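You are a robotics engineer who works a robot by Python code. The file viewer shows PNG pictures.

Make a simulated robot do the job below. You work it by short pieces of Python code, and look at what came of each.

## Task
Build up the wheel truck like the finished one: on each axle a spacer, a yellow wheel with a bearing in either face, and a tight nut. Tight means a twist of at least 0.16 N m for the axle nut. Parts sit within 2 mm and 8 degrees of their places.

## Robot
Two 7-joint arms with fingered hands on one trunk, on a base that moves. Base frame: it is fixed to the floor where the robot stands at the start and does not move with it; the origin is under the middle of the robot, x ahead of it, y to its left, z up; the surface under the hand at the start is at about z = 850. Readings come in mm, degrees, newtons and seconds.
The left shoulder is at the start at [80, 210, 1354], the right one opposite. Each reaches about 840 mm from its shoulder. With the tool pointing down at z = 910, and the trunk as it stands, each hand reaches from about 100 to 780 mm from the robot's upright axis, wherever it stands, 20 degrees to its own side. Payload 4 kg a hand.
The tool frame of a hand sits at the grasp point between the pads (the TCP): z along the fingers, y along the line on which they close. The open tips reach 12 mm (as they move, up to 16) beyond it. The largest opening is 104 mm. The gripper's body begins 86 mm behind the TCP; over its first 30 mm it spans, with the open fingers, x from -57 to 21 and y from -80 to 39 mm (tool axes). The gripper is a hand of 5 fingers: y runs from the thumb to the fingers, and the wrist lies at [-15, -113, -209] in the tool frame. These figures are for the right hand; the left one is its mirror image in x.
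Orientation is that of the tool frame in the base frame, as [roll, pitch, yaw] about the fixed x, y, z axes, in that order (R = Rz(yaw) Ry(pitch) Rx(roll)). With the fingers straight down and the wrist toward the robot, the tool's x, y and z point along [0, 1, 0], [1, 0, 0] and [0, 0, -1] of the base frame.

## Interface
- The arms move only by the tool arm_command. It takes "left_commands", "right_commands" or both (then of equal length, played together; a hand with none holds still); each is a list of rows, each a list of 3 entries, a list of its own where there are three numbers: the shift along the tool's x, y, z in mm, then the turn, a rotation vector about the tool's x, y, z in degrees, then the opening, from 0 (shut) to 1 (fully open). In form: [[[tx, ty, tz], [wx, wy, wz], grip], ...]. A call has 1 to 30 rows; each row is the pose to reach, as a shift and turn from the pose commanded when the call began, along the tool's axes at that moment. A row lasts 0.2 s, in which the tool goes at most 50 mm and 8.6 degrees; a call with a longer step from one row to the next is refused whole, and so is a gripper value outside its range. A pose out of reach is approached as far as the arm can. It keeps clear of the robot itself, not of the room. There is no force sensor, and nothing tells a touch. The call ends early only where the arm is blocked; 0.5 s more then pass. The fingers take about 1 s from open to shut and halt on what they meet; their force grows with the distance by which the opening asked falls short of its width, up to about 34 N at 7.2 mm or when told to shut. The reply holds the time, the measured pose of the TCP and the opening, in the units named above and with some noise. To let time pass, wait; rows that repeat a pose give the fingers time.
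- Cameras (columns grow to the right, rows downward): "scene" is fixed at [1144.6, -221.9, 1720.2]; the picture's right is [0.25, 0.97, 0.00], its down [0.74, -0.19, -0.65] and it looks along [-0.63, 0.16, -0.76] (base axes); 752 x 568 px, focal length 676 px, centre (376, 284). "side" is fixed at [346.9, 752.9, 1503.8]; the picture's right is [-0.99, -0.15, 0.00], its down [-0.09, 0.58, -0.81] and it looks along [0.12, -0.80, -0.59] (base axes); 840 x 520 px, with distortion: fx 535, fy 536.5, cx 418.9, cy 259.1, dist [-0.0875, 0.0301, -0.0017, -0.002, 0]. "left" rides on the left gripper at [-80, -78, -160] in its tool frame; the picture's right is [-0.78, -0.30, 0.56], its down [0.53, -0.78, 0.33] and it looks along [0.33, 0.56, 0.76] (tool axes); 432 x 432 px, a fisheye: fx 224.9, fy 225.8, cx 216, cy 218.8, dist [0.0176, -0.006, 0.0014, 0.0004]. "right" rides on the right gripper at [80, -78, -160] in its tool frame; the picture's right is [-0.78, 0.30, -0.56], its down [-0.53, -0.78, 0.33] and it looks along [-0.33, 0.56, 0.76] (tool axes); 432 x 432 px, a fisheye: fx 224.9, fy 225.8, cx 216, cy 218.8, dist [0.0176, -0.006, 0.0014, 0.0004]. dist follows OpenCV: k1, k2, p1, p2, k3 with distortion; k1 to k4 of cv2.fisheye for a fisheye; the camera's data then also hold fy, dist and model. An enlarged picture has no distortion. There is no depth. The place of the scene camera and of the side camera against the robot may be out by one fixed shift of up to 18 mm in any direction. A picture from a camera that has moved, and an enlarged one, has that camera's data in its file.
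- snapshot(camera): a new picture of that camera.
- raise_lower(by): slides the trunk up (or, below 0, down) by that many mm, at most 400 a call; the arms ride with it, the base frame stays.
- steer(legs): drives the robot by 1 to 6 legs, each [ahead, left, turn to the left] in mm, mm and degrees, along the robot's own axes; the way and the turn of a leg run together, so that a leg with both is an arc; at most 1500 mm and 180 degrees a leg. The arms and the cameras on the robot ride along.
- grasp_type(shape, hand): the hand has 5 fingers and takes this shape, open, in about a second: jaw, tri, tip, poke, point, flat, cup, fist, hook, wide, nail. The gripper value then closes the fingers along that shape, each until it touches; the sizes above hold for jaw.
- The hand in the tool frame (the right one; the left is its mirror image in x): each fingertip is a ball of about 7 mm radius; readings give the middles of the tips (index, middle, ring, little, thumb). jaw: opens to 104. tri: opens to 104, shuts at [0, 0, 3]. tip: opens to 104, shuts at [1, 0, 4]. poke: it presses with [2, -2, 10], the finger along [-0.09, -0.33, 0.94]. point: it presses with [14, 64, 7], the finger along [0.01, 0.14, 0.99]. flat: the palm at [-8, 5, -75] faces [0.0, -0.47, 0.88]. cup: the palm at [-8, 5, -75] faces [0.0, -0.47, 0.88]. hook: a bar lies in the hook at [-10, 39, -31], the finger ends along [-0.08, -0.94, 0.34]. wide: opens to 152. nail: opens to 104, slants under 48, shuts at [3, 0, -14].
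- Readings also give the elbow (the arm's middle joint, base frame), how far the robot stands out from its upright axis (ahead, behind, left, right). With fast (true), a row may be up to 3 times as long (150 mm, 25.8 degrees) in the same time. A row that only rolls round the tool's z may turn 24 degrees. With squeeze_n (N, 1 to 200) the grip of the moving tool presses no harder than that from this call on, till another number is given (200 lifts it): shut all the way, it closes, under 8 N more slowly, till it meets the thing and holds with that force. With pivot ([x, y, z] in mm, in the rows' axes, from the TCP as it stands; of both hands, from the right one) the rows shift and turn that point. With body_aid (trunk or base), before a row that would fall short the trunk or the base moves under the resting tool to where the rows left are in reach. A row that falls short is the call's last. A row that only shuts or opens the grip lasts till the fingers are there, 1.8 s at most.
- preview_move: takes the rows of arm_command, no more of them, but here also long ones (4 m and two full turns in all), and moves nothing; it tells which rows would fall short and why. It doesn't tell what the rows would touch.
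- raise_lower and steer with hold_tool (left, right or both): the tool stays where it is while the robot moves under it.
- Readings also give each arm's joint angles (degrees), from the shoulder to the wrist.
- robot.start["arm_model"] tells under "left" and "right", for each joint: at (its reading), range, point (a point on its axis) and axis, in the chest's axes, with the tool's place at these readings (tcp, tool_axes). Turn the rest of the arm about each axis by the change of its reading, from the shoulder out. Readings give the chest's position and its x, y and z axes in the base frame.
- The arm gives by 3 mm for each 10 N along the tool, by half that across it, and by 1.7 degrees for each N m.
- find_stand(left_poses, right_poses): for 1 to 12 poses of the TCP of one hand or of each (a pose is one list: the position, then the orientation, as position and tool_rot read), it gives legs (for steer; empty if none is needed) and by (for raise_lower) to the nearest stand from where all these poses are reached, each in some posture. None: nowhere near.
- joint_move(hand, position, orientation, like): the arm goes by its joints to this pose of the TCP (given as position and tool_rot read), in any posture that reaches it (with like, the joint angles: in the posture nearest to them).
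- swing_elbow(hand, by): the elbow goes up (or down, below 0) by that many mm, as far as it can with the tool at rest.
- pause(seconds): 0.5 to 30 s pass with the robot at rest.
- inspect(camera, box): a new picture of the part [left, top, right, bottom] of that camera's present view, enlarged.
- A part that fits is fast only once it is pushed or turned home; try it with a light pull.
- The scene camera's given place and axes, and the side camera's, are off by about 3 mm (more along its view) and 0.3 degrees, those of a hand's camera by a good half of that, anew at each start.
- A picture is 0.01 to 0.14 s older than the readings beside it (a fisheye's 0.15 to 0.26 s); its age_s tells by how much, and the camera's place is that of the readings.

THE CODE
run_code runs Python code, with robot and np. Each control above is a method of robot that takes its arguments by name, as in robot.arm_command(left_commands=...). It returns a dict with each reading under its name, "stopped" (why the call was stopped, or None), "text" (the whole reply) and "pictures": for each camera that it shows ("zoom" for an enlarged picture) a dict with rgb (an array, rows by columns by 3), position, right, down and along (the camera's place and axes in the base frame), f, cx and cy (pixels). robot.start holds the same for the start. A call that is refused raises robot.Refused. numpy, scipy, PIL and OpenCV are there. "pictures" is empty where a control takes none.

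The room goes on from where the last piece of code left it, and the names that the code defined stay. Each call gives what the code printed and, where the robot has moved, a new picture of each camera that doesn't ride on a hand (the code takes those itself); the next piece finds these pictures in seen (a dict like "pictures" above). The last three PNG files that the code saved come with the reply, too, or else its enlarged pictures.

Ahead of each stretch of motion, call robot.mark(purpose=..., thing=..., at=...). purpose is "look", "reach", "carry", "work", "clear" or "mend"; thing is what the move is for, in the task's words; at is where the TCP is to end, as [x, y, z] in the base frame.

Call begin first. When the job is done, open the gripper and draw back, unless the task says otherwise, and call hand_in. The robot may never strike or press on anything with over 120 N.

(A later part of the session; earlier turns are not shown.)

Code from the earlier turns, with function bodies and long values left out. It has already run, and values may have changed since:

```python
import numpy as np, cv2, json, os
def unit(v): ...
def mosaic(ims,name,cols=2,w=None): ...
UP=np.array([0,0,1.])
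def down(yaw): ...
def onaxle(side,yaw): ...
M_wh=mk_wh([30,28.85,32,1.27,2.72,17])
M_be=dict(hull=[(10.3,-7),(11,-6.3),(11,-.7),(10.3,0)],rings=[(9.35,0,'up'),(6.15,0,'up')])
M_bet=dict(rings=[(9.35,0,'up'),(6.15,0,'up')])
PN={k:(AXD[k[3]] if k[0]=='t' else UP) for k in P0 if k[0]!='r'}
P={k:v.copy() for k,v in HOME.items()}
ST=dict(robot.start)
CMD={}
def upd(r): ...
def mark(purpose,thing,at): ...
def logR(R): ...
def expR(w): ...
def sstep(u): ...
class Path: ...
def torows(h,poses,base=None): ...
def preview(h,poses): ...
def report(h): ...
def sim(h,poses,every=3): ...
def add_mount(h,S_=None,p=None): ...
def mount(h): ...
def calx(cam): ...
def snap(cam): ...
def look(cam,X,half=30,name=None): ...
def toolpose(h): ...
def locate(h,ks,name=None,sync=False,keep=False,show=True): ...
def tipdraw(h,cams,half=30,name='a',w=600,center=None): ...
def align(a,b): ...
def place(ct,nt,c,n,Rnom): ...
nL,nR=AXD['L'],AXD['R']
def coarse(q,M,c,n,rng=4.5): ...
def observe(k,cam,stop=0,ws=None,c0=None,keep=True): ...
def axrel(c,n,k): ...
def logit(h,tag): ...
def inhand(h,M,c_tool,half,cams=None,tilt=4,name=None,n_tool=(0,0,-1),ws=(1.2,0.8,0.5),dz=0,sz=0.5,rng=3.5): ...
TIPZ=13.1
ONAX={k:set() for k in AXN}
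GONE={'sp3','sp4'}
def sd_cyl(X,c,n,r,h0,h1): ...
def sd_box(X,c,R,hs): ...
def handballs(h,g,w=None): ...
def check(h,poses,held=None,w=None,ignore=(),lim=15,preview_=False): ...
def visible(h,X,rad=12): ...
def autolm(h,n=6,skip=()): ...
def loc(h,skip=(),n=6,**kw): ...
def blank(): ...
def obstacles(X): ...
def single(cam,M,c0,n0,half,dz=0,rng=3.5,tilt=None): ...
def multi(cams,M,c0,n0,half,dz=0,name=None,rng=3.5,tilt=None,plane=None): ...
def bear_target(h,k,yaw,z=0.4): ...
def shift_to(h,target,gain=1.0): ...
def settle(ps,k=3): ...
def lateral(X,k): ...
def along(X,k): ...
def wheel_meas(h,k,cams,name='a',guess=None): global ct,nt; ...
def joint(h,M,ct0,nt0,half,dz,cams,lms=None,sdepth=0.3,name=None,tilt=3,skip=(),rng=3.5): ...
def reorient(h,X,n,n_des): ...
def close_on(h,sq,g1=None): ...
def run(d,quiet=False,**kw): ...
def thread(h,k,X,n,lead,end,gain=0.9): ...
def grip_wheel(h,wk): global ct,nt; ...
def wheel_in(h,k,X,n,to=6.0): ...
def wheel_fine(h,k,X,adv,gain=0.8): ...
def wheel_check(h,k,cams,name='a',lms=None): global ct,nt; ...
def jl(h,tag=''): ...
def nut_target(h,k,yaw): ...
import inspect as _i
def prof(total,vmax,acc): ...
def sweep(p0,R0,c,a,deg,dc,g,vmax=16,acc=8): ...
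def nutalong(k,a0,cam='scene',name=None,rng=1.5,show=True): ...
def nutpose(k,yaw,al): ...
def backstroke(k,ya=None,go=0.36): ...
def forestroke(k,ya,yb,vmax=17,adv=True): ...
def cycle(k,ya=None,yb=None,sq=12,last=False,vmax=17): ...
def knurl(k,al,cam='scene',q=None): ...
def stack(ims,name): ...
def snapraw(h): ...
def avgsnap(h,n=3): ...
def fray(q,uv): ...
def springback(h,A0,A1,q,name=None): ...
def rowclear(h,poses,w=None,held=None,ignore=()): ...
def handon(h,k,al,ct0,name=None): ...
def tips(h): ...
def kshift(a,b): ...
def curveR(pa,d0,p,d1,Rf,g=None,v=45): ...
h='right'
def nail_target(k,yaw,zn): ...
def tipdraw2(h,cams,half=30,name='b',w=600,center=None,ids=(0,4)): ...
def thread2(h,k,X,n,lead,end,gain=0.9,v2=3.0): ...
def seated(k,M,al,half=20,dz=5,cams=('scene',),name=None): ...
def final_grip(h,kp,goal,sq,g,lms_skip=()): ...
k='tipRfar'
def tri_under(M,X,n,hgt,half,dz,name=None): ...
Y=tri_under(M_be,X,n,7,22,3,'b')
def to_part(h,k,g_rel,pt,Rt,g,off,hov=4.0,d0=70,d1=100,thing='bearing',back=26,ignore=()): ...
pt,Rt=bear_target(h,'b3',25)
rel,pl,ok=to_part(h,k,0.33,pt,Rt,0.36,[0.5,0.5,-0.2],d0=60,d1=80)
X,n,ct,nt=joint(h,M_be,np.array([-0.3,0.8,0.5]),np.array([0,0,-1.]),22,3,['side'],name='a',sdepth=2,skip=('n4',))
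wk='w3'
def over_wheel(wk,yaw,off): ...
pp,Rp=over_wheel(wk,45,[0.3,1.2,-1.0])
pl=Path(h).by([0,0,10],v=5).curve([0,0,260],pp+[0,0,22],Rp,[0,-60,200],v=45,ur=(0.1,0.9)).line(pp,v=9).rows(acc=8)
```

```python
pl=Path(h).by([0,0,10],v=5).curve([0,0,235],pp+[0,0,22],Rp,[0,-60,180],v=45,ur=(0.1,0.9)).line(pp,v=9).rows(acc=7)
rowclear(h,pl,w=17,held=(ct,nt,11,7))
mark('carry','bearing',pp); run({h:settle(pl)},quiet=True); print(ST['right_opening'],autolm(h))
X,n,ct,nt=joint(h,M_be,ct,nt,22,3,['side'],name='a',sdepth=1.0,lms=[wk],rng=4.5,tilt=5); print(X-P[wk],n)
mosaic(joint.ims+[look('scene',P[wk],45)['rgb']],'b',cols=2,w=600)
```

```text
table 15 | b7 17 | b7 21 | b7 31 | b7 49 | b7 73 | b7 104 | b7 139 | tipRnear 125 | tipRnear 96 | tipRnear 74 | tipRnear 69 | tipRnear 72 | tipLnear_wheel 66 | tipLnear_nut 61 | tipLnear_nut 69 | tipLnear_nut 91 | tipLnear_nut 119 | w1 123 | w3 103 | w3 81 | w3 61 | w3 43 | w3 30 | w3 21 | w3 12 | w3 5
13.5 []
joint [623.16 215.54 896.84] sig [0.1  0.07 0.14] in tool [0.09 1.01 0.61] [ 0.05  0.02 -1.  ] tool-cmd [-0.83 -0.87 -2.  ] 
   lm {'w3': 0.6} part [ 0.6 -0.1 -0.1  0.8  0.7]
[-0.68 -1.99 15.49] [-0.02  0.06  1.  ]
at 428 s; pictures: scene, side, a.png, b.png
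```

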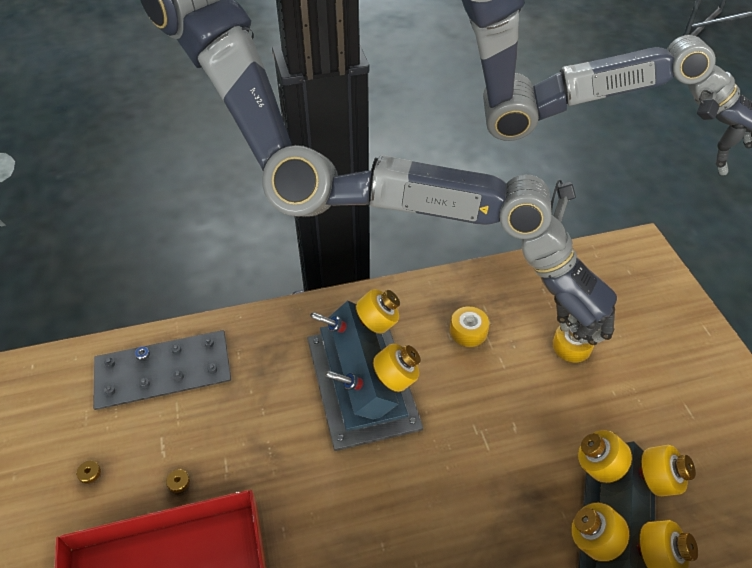

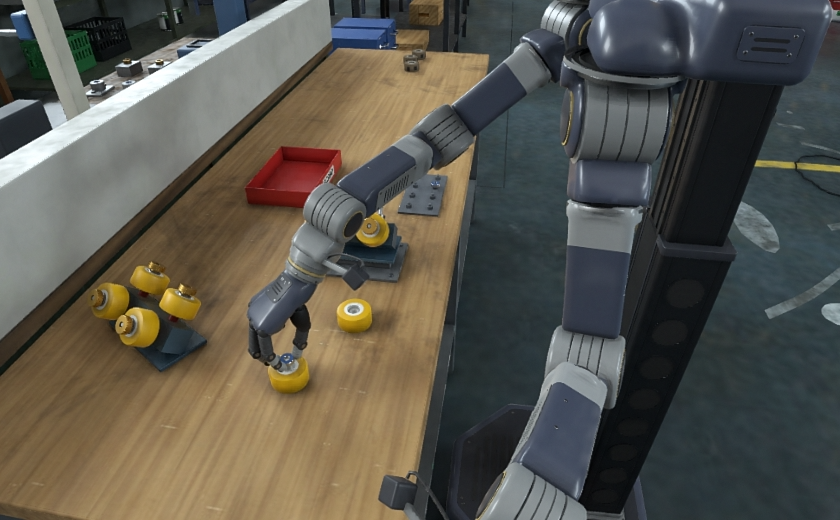

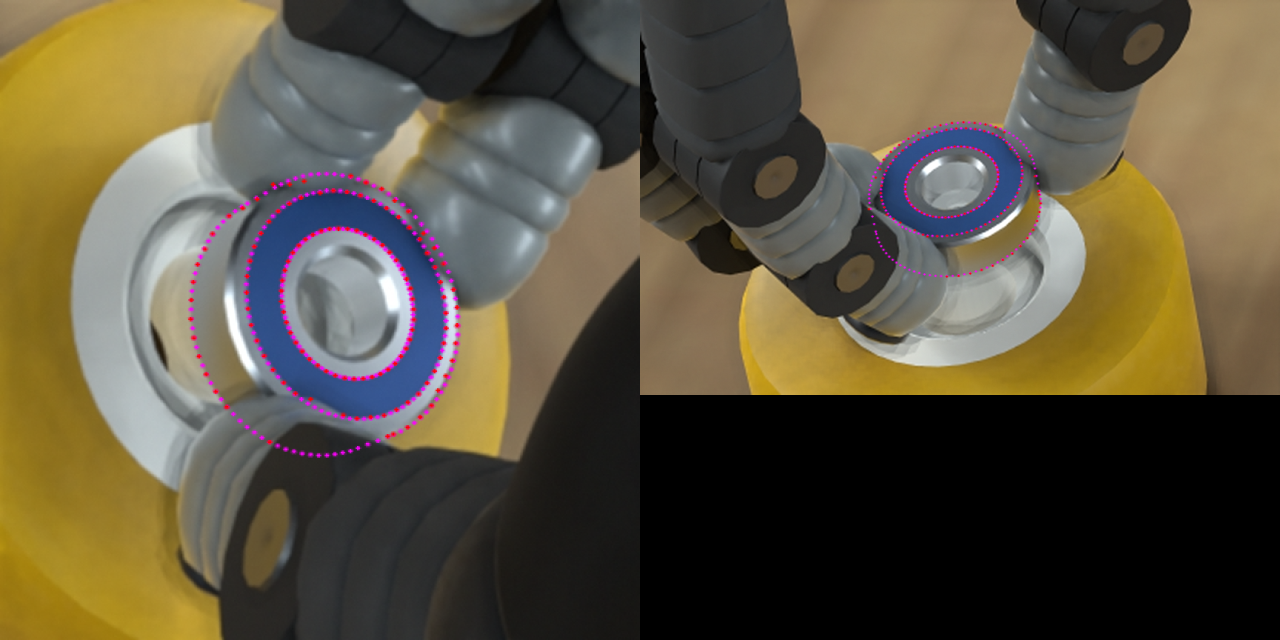

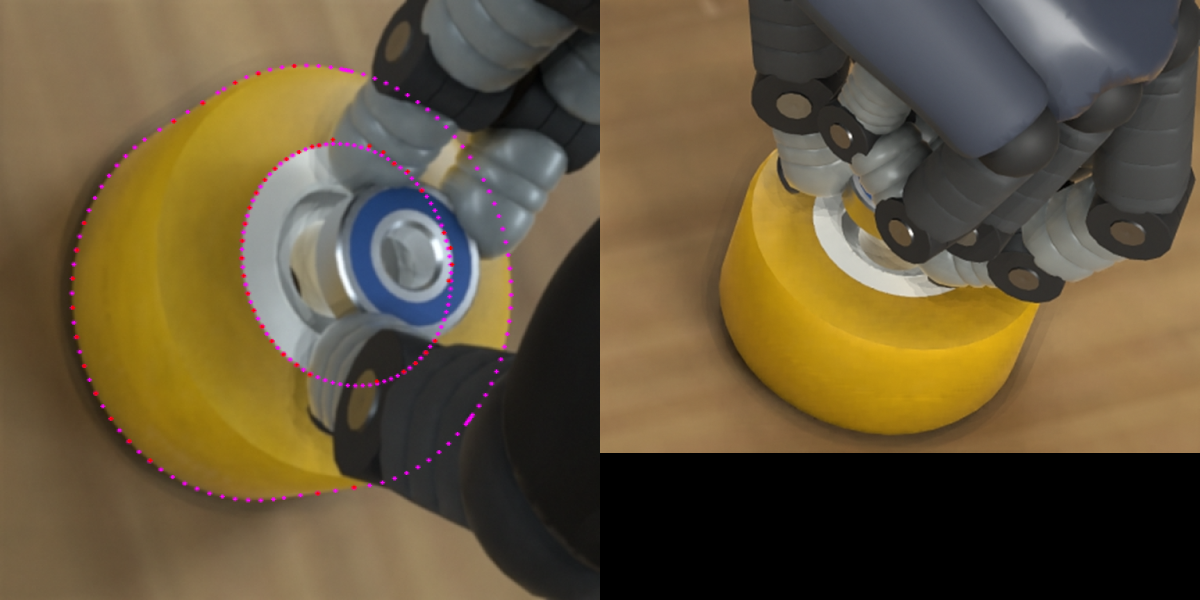

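```python
def seat_align(h,wk,X,n,gain=0.9,clear=0.9,tg=0.6):
    p,R=toolpose(h); p0,R0=CMD[h]; C=X-n*3.5; D=expR(logR(align(n,UP))*tg); p1=p0+(D@(p-C)-(p-C)); R1=D@R0
    d=P[wk]-C; d[:2]*=gain; d[2]=P[wk][2]+TIPZ+clear-p[2]; p1=p1+d
    run({h:[(p0+(p1-p0)*u,expR(logR(D)*u)@R0,0.0) for u in(0.2,0.45,0.7,0.9,1,1,1,1)]},quiet=True)
mark('carry','bearing',np.r_[P[wk][:2],P[wk][2]+14])
seat_align(h,wk,X,n)
X,n,ct,nt=joint(h,M_be,ct,nt,22,3,['side'],name='a',sdepth=0.7,lms=[wk],rng=3.5,tilt=5); print(X-n*3.5-P[wk],n,toolpose(h)[0][2]-TIPZ-P[wk][2])
```

```text
joint [623.51 218.66 894.78] sig [0.09 0.07 0.13] in tool [0.17 0.81 1.  ] [ 0.06  0.01 -1.  ] tool-cmd [-0.86  0.48 -1.57] 
   lm {'w3': 0.3} part [-0.3  0.   0.3 -0.4 -0.3]
[-0.26  1.05  9.93] [-0.02  0.02  1.  ] 1.3205525663339586
at 429 s; pictures: scene, side, a.png
```

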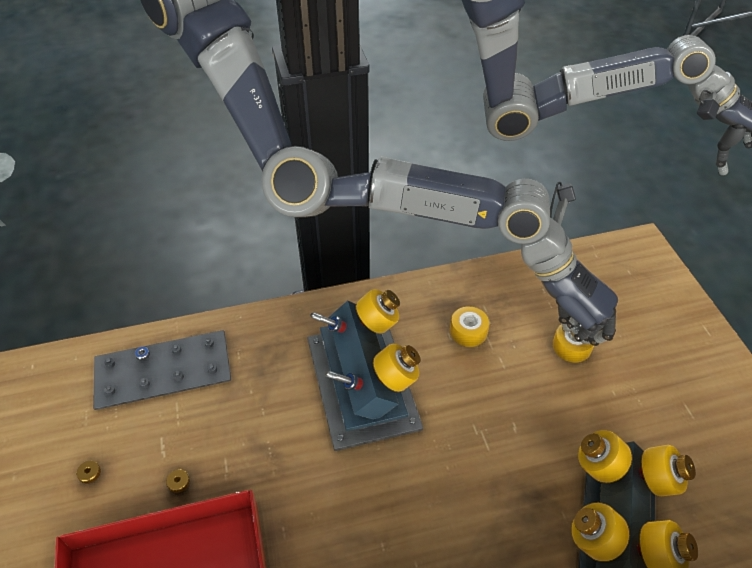

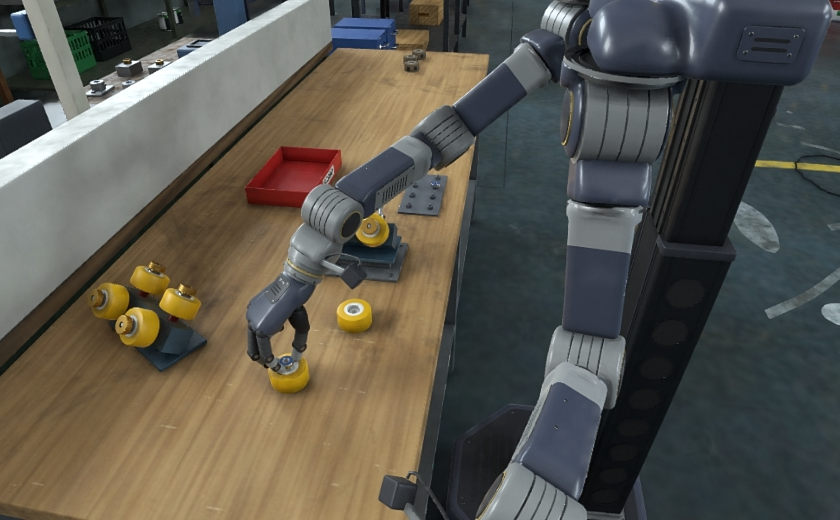

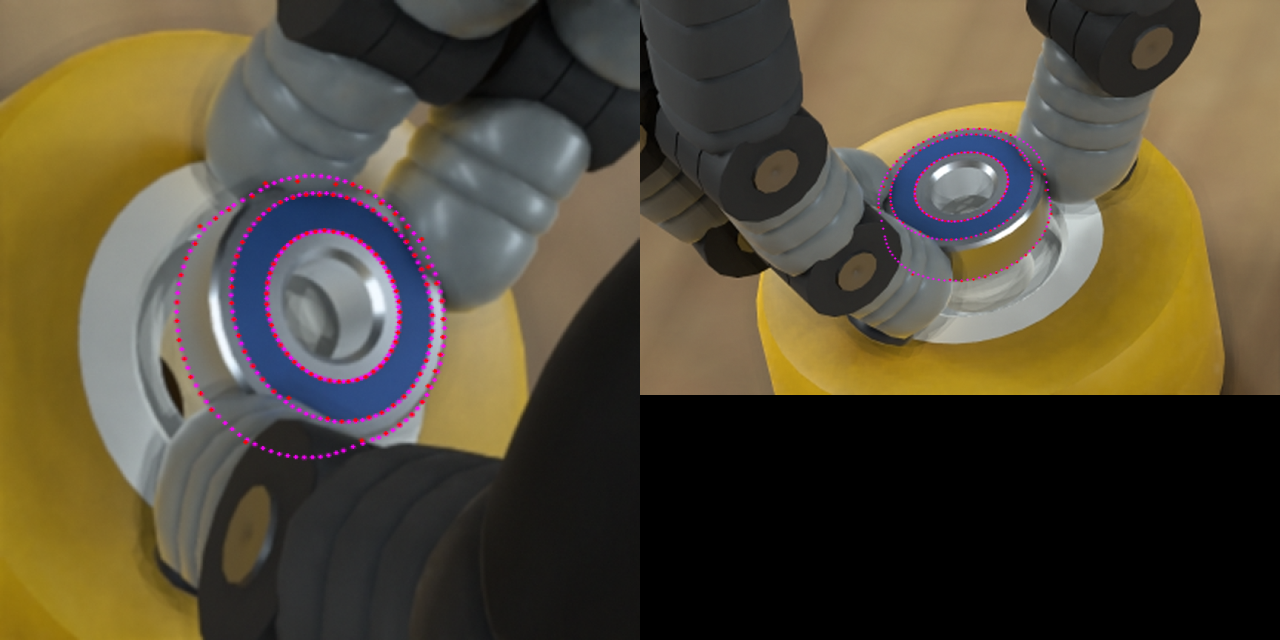

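```python
seat_align(h,wk,X,n,gain=0.65,clear=0.6,tg=0.0)
X,n,ct,nt=joint(h,M_be,ct,nt,22,3,['side'],name='a',sdepth=0.7,lms=[wk],rng=2.5,tilt=5); e=X-n*3.5-P[wk]; print(e,n,toolpose(h)[0][2]-TIPZ-P[wk][2])
```

```text
joint [624.45 217.46 895.12] sig [0.09 0.07 0.13] in tool [-0.04  1.03  0.92] [ 0.04  0.03 -1.  ] tool-cmd [-0.4  -0.04 -0.58] 
   lm {'w3': 0.7} part [-0.6  0.1  0.2 -0.7 -0.6]
[ 0.58 -0.15 10.28] [0.01 0.02 1.  ] 1.5901439466867942
at 431 s; pictures: scene, side, a.png
```

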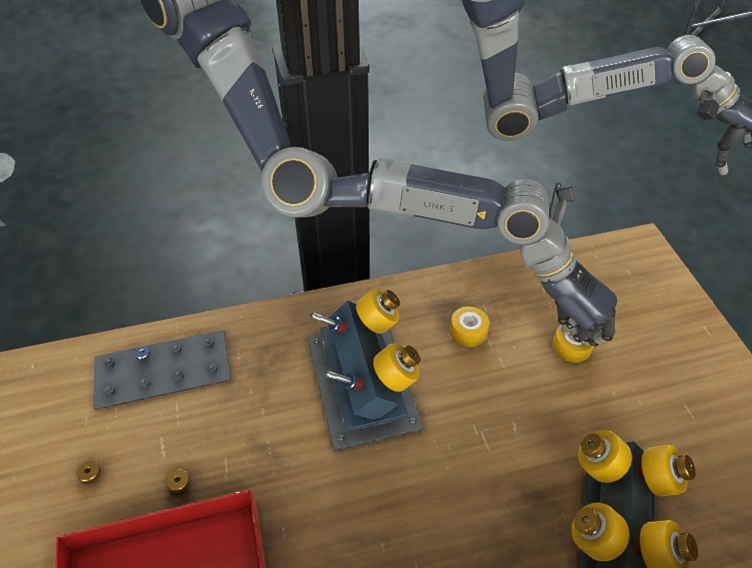

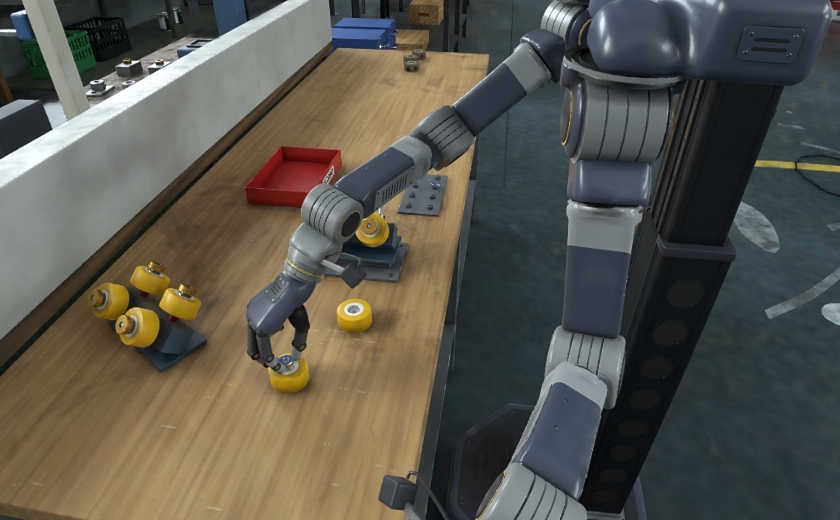

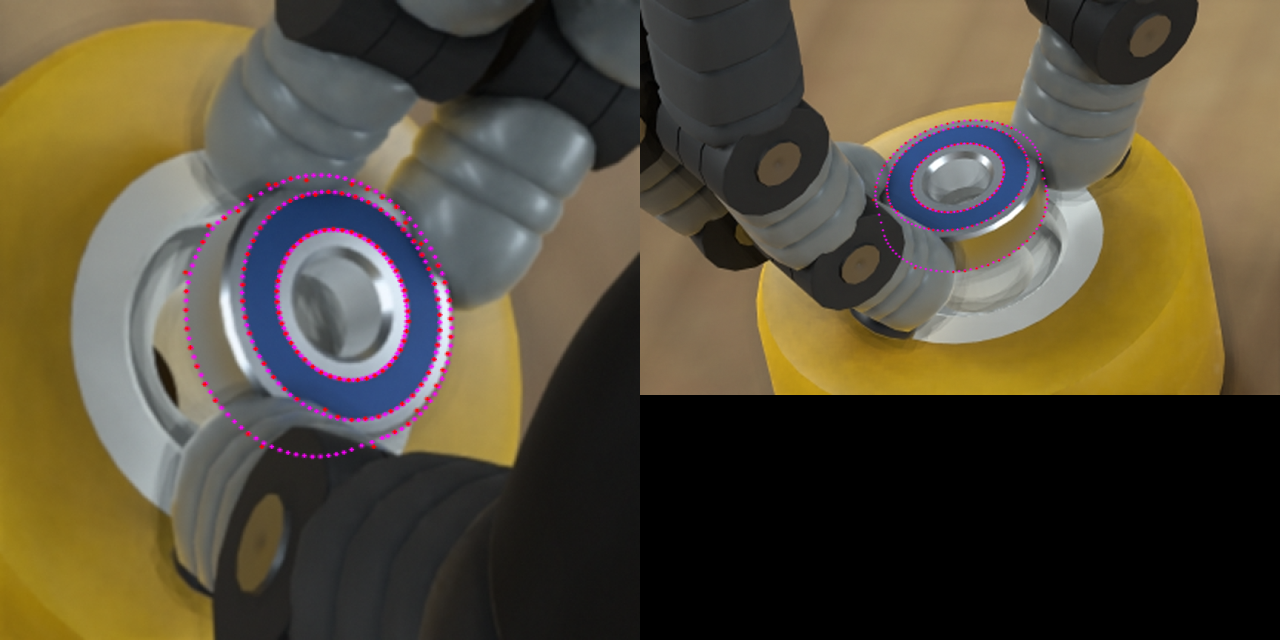

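```python
p0,R1=CMD[h]; mark('clear','bearing',p0)
run({h:[(p0,R1,0.27)]*4},quiet=True)
p,R=toolpose(h)
X,n,cb,nb=joint(h,M_bet,R.T@(P[wk]+[0,0,2.1]-p),R.T@UP,22,1,['side'],name='a',sdepth=3,lms=[wk],rng=2.5,tilt=5); print(X-P[wk],n)
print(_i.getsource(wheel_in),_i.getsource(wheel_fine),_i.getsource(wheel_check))
```

```text
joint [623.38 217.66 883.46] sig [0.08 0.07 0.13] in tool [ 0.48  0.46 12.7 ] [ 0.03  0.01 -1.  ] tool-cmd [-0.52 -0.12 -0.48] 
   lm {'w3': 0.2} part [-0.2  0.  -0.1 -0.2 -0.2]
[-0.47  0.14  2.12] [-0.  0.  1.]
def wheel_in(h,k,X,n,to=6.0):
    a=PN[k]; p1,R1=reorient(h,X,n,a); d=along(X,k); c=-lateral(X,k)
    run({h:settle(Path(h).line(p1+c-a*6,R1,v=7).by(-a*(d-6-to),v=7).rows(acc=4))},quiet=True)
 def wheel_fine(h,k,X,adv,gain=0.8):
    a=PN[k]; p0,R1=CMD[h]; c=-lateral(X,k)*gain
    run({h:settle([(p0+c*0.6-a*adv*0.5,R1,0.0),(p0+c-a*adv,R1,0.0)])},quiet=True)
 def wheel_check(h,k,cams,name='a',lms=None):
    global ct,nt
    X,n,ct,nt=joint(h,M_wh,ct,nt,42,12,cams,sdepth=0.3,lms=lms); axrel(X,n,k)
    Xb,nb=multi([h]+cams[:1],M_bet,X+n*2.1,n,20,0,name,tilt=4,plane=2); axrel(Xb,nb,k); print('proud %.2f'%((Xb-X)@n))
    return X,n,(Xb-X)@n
at 433 s; pictures: scene, side, a.png
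```

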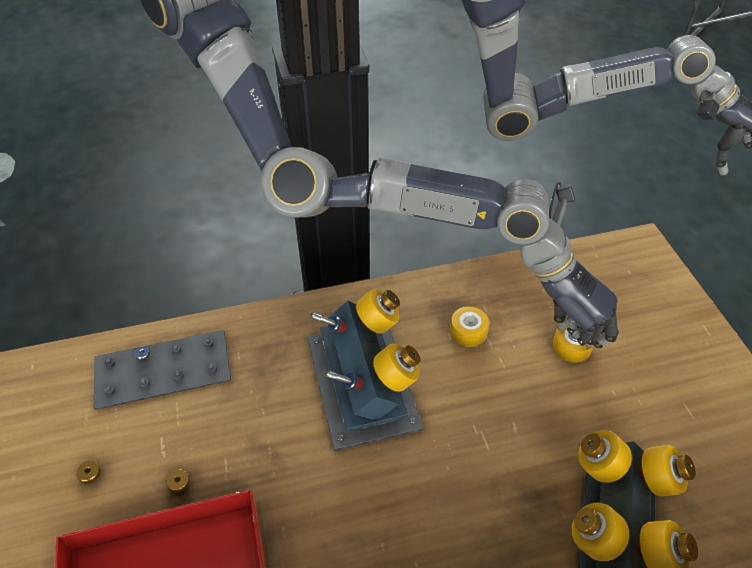

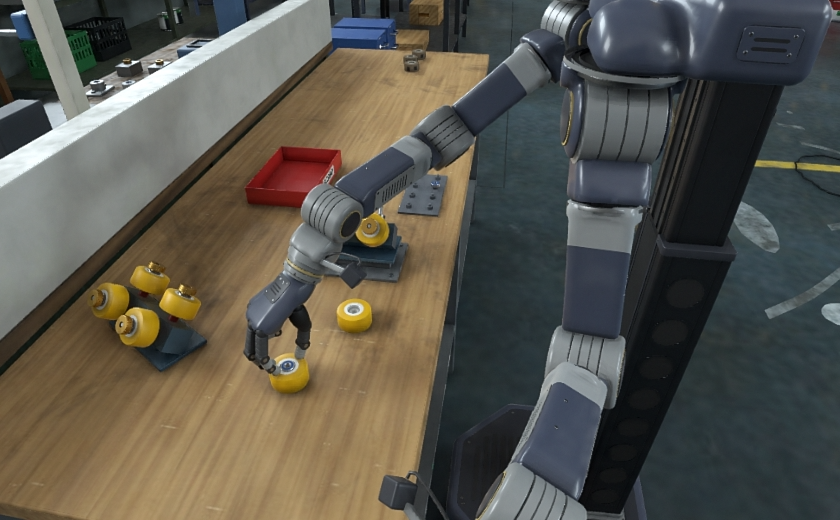

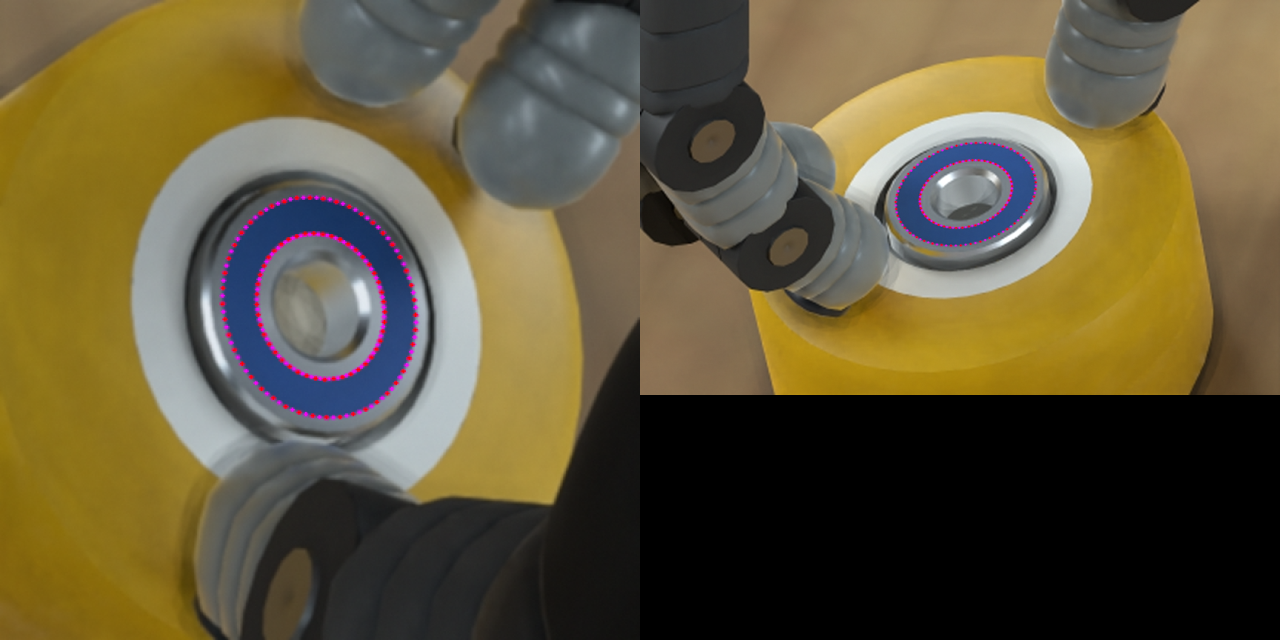

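```python
def grip_wheel2(h,wk,yaw):
    global ct,nt
    p,R=toolpose(h); p0,R0=CMD[h]; R1=down(yaw); tgt=P[wk]-R1@[0,0.3,-12.3]; p1=shift_to(h,tgt)
    mark('reach','yellow wheel',tgt); up=np.r_[p1[:2],p0[2]+1.5]
    rows=[(up,R1,0.5),(up,R1,0.77),(up,R1,0.77)]; pa=Path(h); pa.pts=[(up,R1,0.77,45)]
    run({h:rows+pa.line(p1,v=10).rows()+[(p1,R1,0.66),(p1,R1,0.0),(p1,R1,0.0),(p1,R1,0.0)]},squeeze_n=20,quiet=True)
    print('opening',ST[h+'_opening'],tips(h)); GONE.add(wk)
    X,n,ct,nt=joint(h,M_wh,np.array([0,0.3,-12.3]),np.array([0,0,-1.]),42,12,['side'],name='b',sdepth=2); print('moved',X-P[wk],n)
grip_wheel2(h,wk,45)
k='tipRfar'
for yaw in(-35,-15,10):
    pp,Rp=place(ct,nt,P[k]+nR*38,nR,onaxle('R',yaw)); pp=pp-np.array([0.5,0.6,0.5])
    pl=Path(h).by([0,0,20],v=14).curve([0,0,250],pp+nR*14,Rp,nR*110,v=42,ur=(0.3,0.95)).line(pp,v=8).rows(acc=7)
    fin=[(pp-nR*s,Rp,0.0) for s in(15,30,45,54)]
    check(h,pl+fin,held=(ct,nt,30,32),w=56,ignore=('table',k),lim=40); print(preview(h,pl+fin)[:300].split('\n')[0])
rowclear(h,pl,w=56,held=(ct,nt,30,32))
```

```text
opening 48.6 [[8.8, 32.0, 4.7], [-9.0, 31.2, 4.2], [0.7, -34.8, 3.5]]
joint [622.67 217.39 882.93] sig [0.31 0.55 0.64] in tool [  1.07  -1.04 -13.48] [ 0.   -0.01 -1.  ] tool-cmd [-0.01 -0.11 -0.08] 
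   lm {} part [ 0.1  0.  -1.   0.   0.1]
moved [-1.17 -0.14  1.58] [-0.01 -0.    1.  ]
right 28 rows; ik err 0.0 joint use 0.74 end q [ 51.  37. -71.  95.  41. -69.  73.] elbow [ 302. -403. 1041.] | near (mm,row,ball): {'tipLfar_wheel': (7.7, 27, 56), 'block': (13.0, 27, 47), 'truckbase': (27.1, 27, 50), 'tipLfar': (31.1, 27, 56)}
every row is in reach
right 27 rows; ik err 0.0 joint use 0.71 end q [ 52.  25. -60.  94.  44. -64.  39.] elbow [ 266. -357. 1008.] | near (mm,row,ball): {'tipLfar_wheel': (8.8, 26, 55), 'block': (13.0, 26, 48), 'truckbase': (27.8, 26, 50), 'tipLfar': (31.8, 26, 55)}
every row is in reach
right 25 rows; ik err 0.0 joint use 0.69 end q [ 51.  21. -51.  88.  63. -60.  -2.] elbow [ 256. -338. 1000.] | near (mm,row,ball): {'tipLfar_wheel': (8.2, 24, 55), 'block': (13.0, 24, 51), 'truckbase': (27.4, 24, 49), 'tipLfar': (31.5, 24, 55)}
every row is in reach
table 11 | table 25 | table 44 | table 69 | table 99 | w1 117 | w1 130 | tipLfar_nut 132 | tipLfar_nut 106 | tipLfar_nut 82 | tipLfar_nut 62 | tipLfar_wheel 58 | tipLfar_wheel 62 | tipRfar 53 | tipRfar 44 | tipRfar 46 | tipRfar 46 | tipRfar 41 | tipRfar 33 | tipRfar 28 | tipRfar 26
at 438 s; pictures: scene, side, b.png
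```

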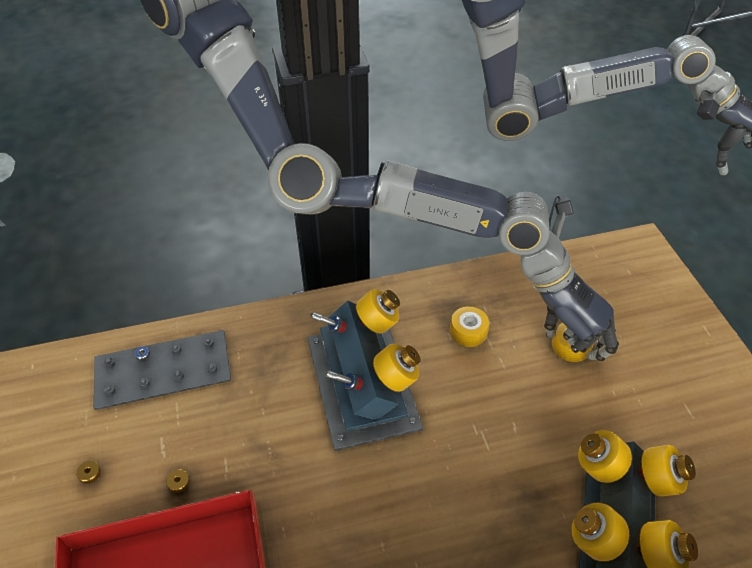

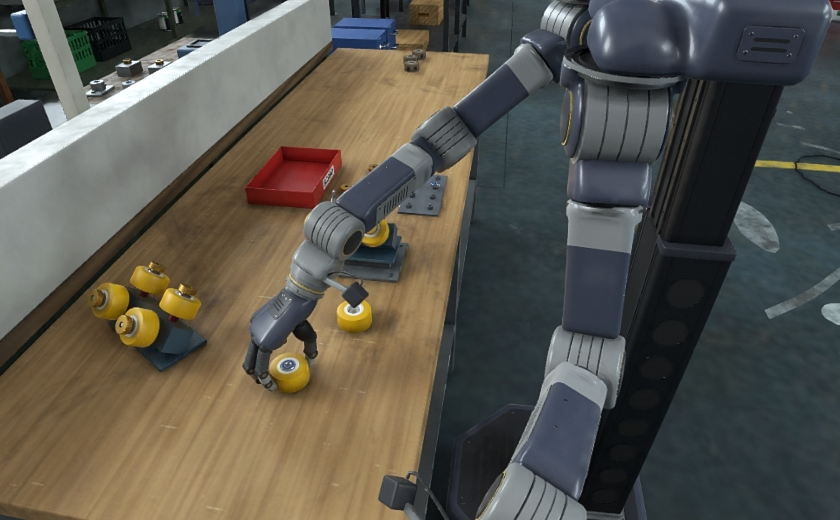

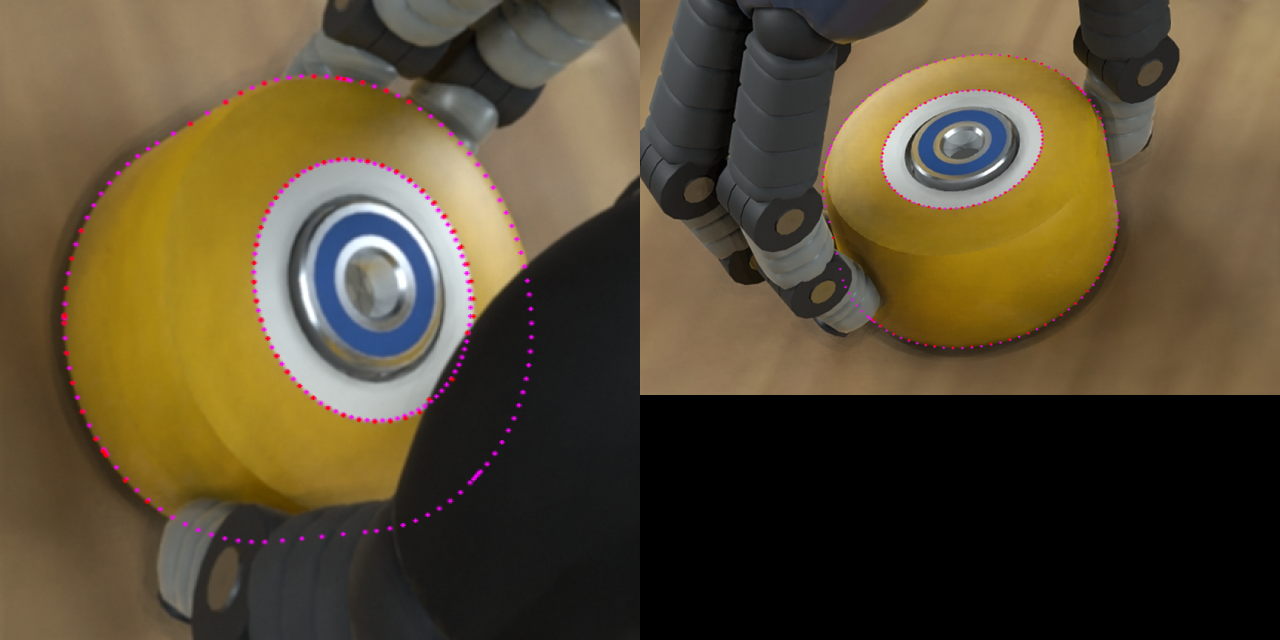

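```python
pp,Rp=place(ct,nt,P[k]+nR*38,nR,onaxle('R',-33)); pp=pp-np.array([0.3,0.9,0.3])
pl=Path(h).by([0,0,20],v=14).curve([0,0,245],pp+nR*14,Rp,nR*110,v=42,ur=(0.25,0.95)).line(pp,v=8).rows(acc=7)
rowclear(h,pl,w=56,held=(ct,nt,30,32)); rowclear(h,[(pp-nR*54,Rp,0.72)])
mark('carry','yellow wheel',pp); run({h:settle(pl)},quiet=True); print(ST['right_opening'],autolm(h))
X,n,ct,nt=joint(h,M_wh,ct,nt,42,12,['scene'],name='a',sdepth=1.0,skip=(k,),rng=4.5); axrel(X,n,k)
Y=tri_under(M_wh,X,n,32,42,12,'b'); axrel(Y,n,k)
```

```text
table 10 | table 24 | table 42 | table 65 | table 94 | w1 114 | w1 125 | model 134 | tipLfar_nut 111 | tipLfar_nut 88 | tipLfar_nut 67 | tipLfar_nut 56 | tipLfar_wheel 55 | tipLfar_wheel 58 | tipRfar 61 | tipRfar 47 | tipRfar 43 | tipRfar 45 | tipRfar 46 | tipRfar 45 | tipRfar 40 | tipRfar 33 | tipRfar 28 | tipRfar 26
block 19
48.7 ['w1']
joint [ 653.62 -201.28  999.2 ] sig [0.24 0.08 0.37] in tool [  1.19  -0.96 -13.92] [ 0.01 -0.01 -1.  ] tool-cmd [ 0.64 -0.95  0.17] 
   lm {'w1': 0.1} part [ 0.   0.  -0.4  0.   0. ]
rel to tipRfar along 39.65 x 0.55 cross -1.26 tilt x 0.7 cross 0.5
scene+side [ 653.2  -201.22  998.56] miss [0.01, 0.01]
rel to tipRfar along 39.15 x 0.12 cross -1.67 tilt x 0.7 cross 0.5
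at 443 s; pictures: scene, side, a.png, b.png
```

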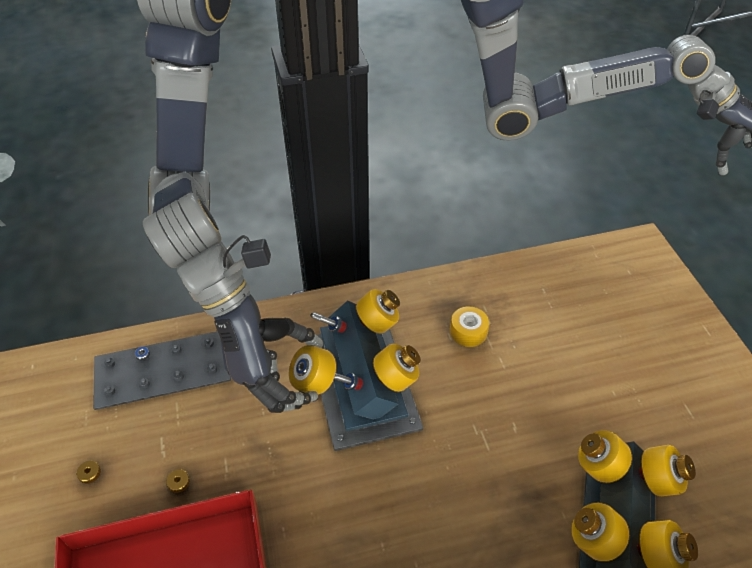

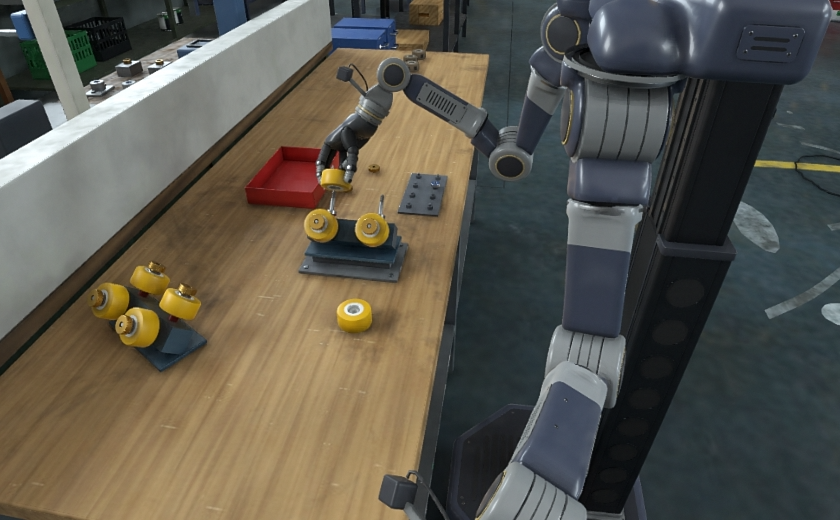

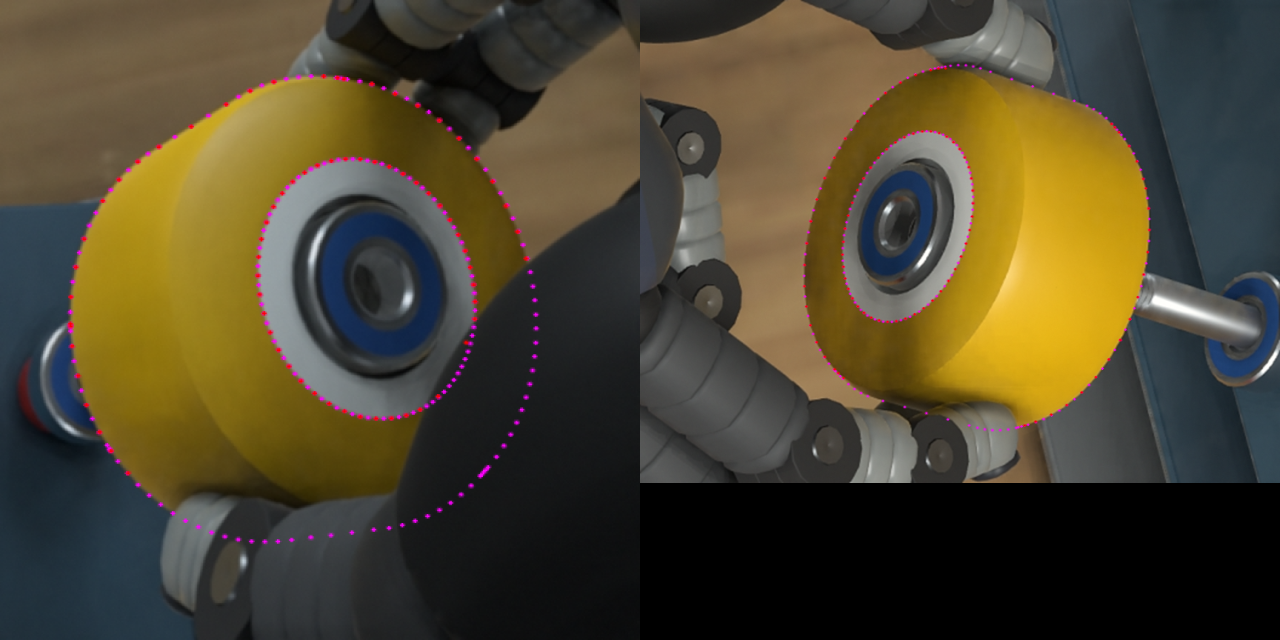

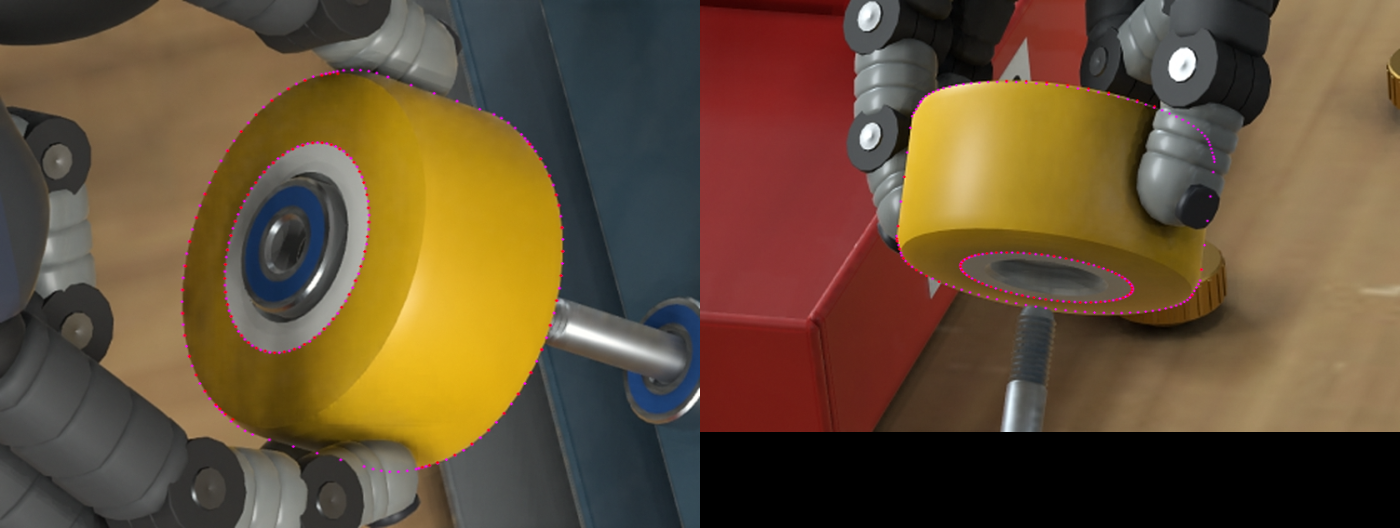

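```python
e2R=np.cross(nR,[1.,0,0])
def wheel_meas(k,X,n,name='a'):
    for i in range(2):
        t1=single('scene',M_wh,X,n,42,12,3.5 if i==0 else 1.0,3); t2=single('side',M_wh,X-n*32,-n,42,12,3.5 if i==0 else 1.0,3)
        n=unit(t1[2]*2-t2[2]); S=[(t1[0],t1[1]-t1[2]*12+n*12),(t2[0],t2[1]-t2[2]*12+n*20)]
        A=np.zeros((3,3)); b=np.zeros(3)
        for q,c in S: d=unit(c-q['position']); W=np.eye(3)-np.outer(d,d); A+=W; b+=W@c
        X=np.linalg.solve(A,b)
    print('wheel miss',[round(float(np.linalg.norm(np.cross(X-c,unit(c-q['position'])))),2) for q,c in S],end=' '); axrel(X,n,k)
    Xb,nb=multi([h,'scene'],M_bet,X+n*2.1,n,20,0,None,tilt=4,plane=2) if False else (None,None)
    tb=single('scene',M_bet,X+n*2.1,n,20,0,2.0,5); d=unit(tb[1]-tb[0]['position']); e=tb[1]-(X+n*2.1); e=e-d*(e@d)/1.0
    ee=tb[1]-(X+n*2.1); ee=ee-d*(ee@n)/(d@n); print('bearing in wheel (if seated): x %.2f cross %.2f tilt %.1f'%(ee[0],ee@e2R,np.degrees(np.arccos(min(1,tb[2]@n)))))
    if name: mosaic([t1[3],t2[3],tb[3]],name,cols=3,w=620)
    return X,n
X,n=wheel_meas(k,Y,n,None)
mark('carry','yellow wheel',CMD[h][0]-nR*55)
wheel_in(h,k,X-e2R*0.35,n,to=7.0)
X,n=wheel_meas(k,P[k]+nR*6.5,nR)
```

```text
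wheel miss [0.02, 0.02] rel to tipRfar along 39.13 x 0.09 cross -1.70 tilt x 0.6 cross 0.3
bearing in wheel (if seated): x -0.24 cross -0.33 tilt 0.1
wheel miss [0.04, 0.04] rel to tipRfar along 6.63 x -0.77 cross 0.97 tilt x -0.3 cross -0.4
bearing in wheel (if seated): x -0.15 cross -0.34 tilt 0.1
at 445 s; pictures: scene, side, a.png
```

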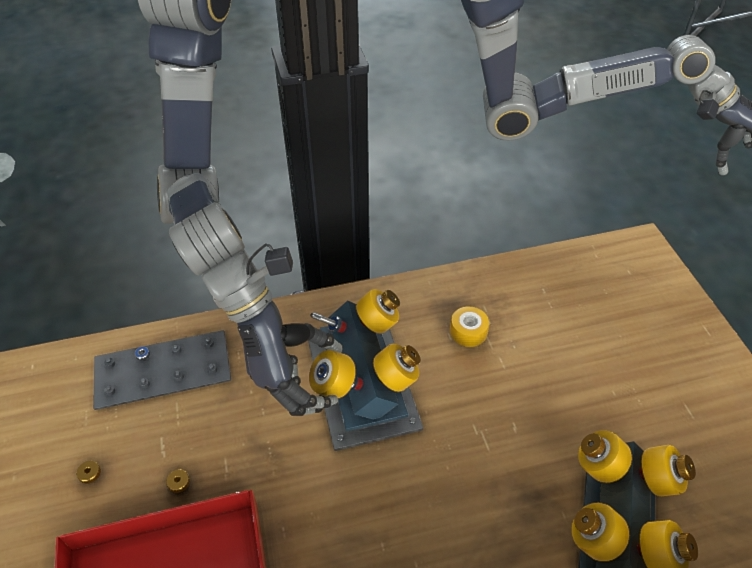

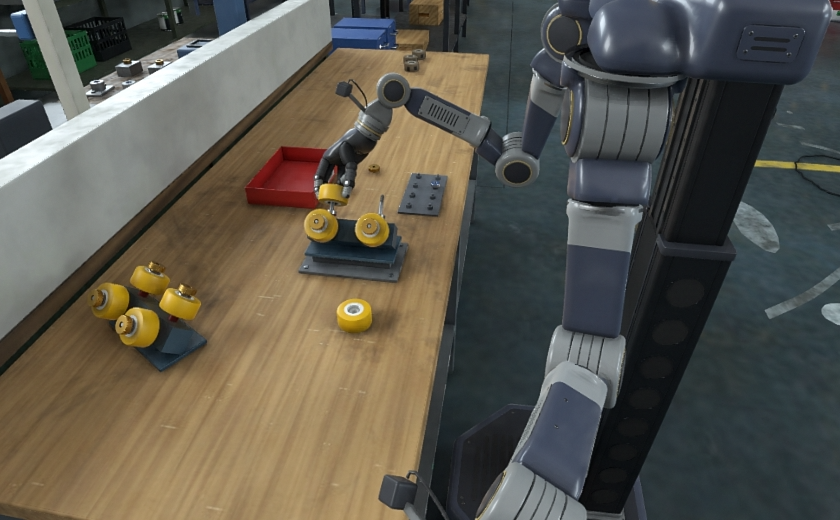

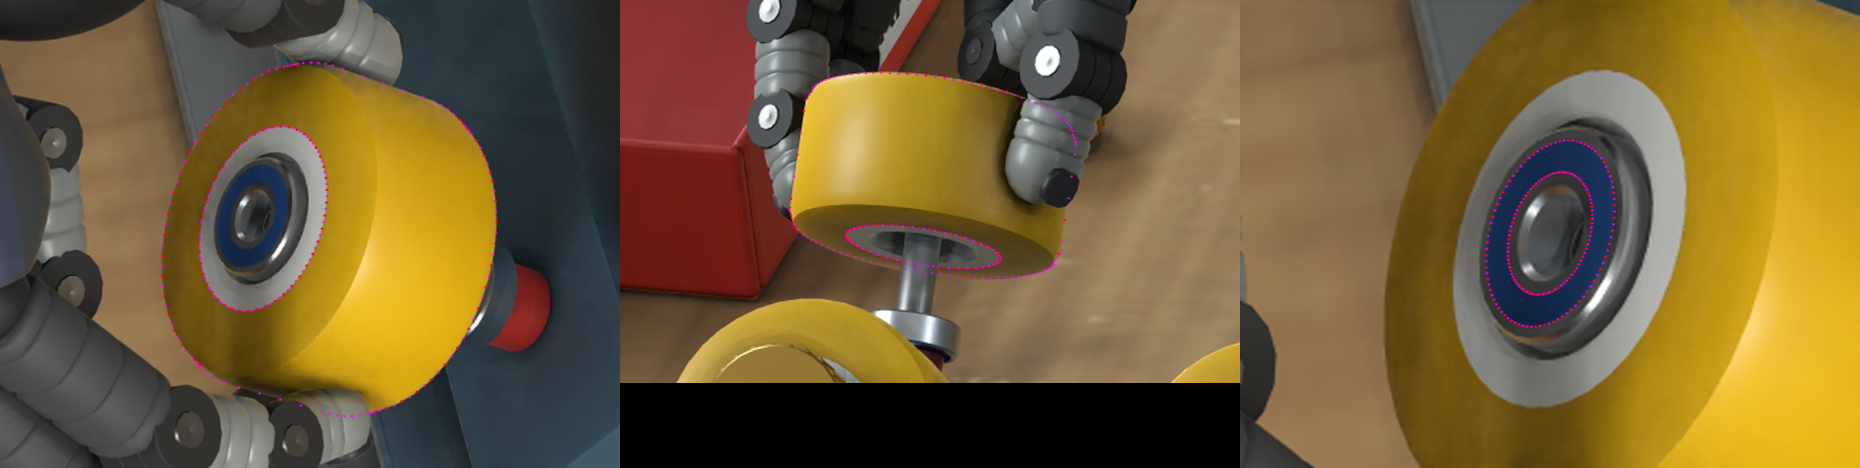

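```python
def fine(h,k,Xb,adv,gain=0.7):
    a=PN[k]; p0,R1=CMD[h]; c=-lateral(Xb,k)*gain
    run({h:settle([(p0+c*u-a*adv*v,R1,0.0) for u,v in((0.35,0.25),(0.7,0.6),(1,1))])},quiet=True)
BO=np.array([-0.12,0,0])-e2R*0.33
fine(h,k,X+BO,1.8)
X,n=wheel_meas(k,P[k]+nR*4.8,nR)
```

```text
wheel miss [0.06, 0.06] rel to tipRfar along 5.29 x 0.80 cross 0.54 tilt x -0.3 cross -0.4
bearing in wheel (if seated): x -0.09 cross -0.29 tilt 0.1
at 446 s; pictures: scene, side, a.png
```

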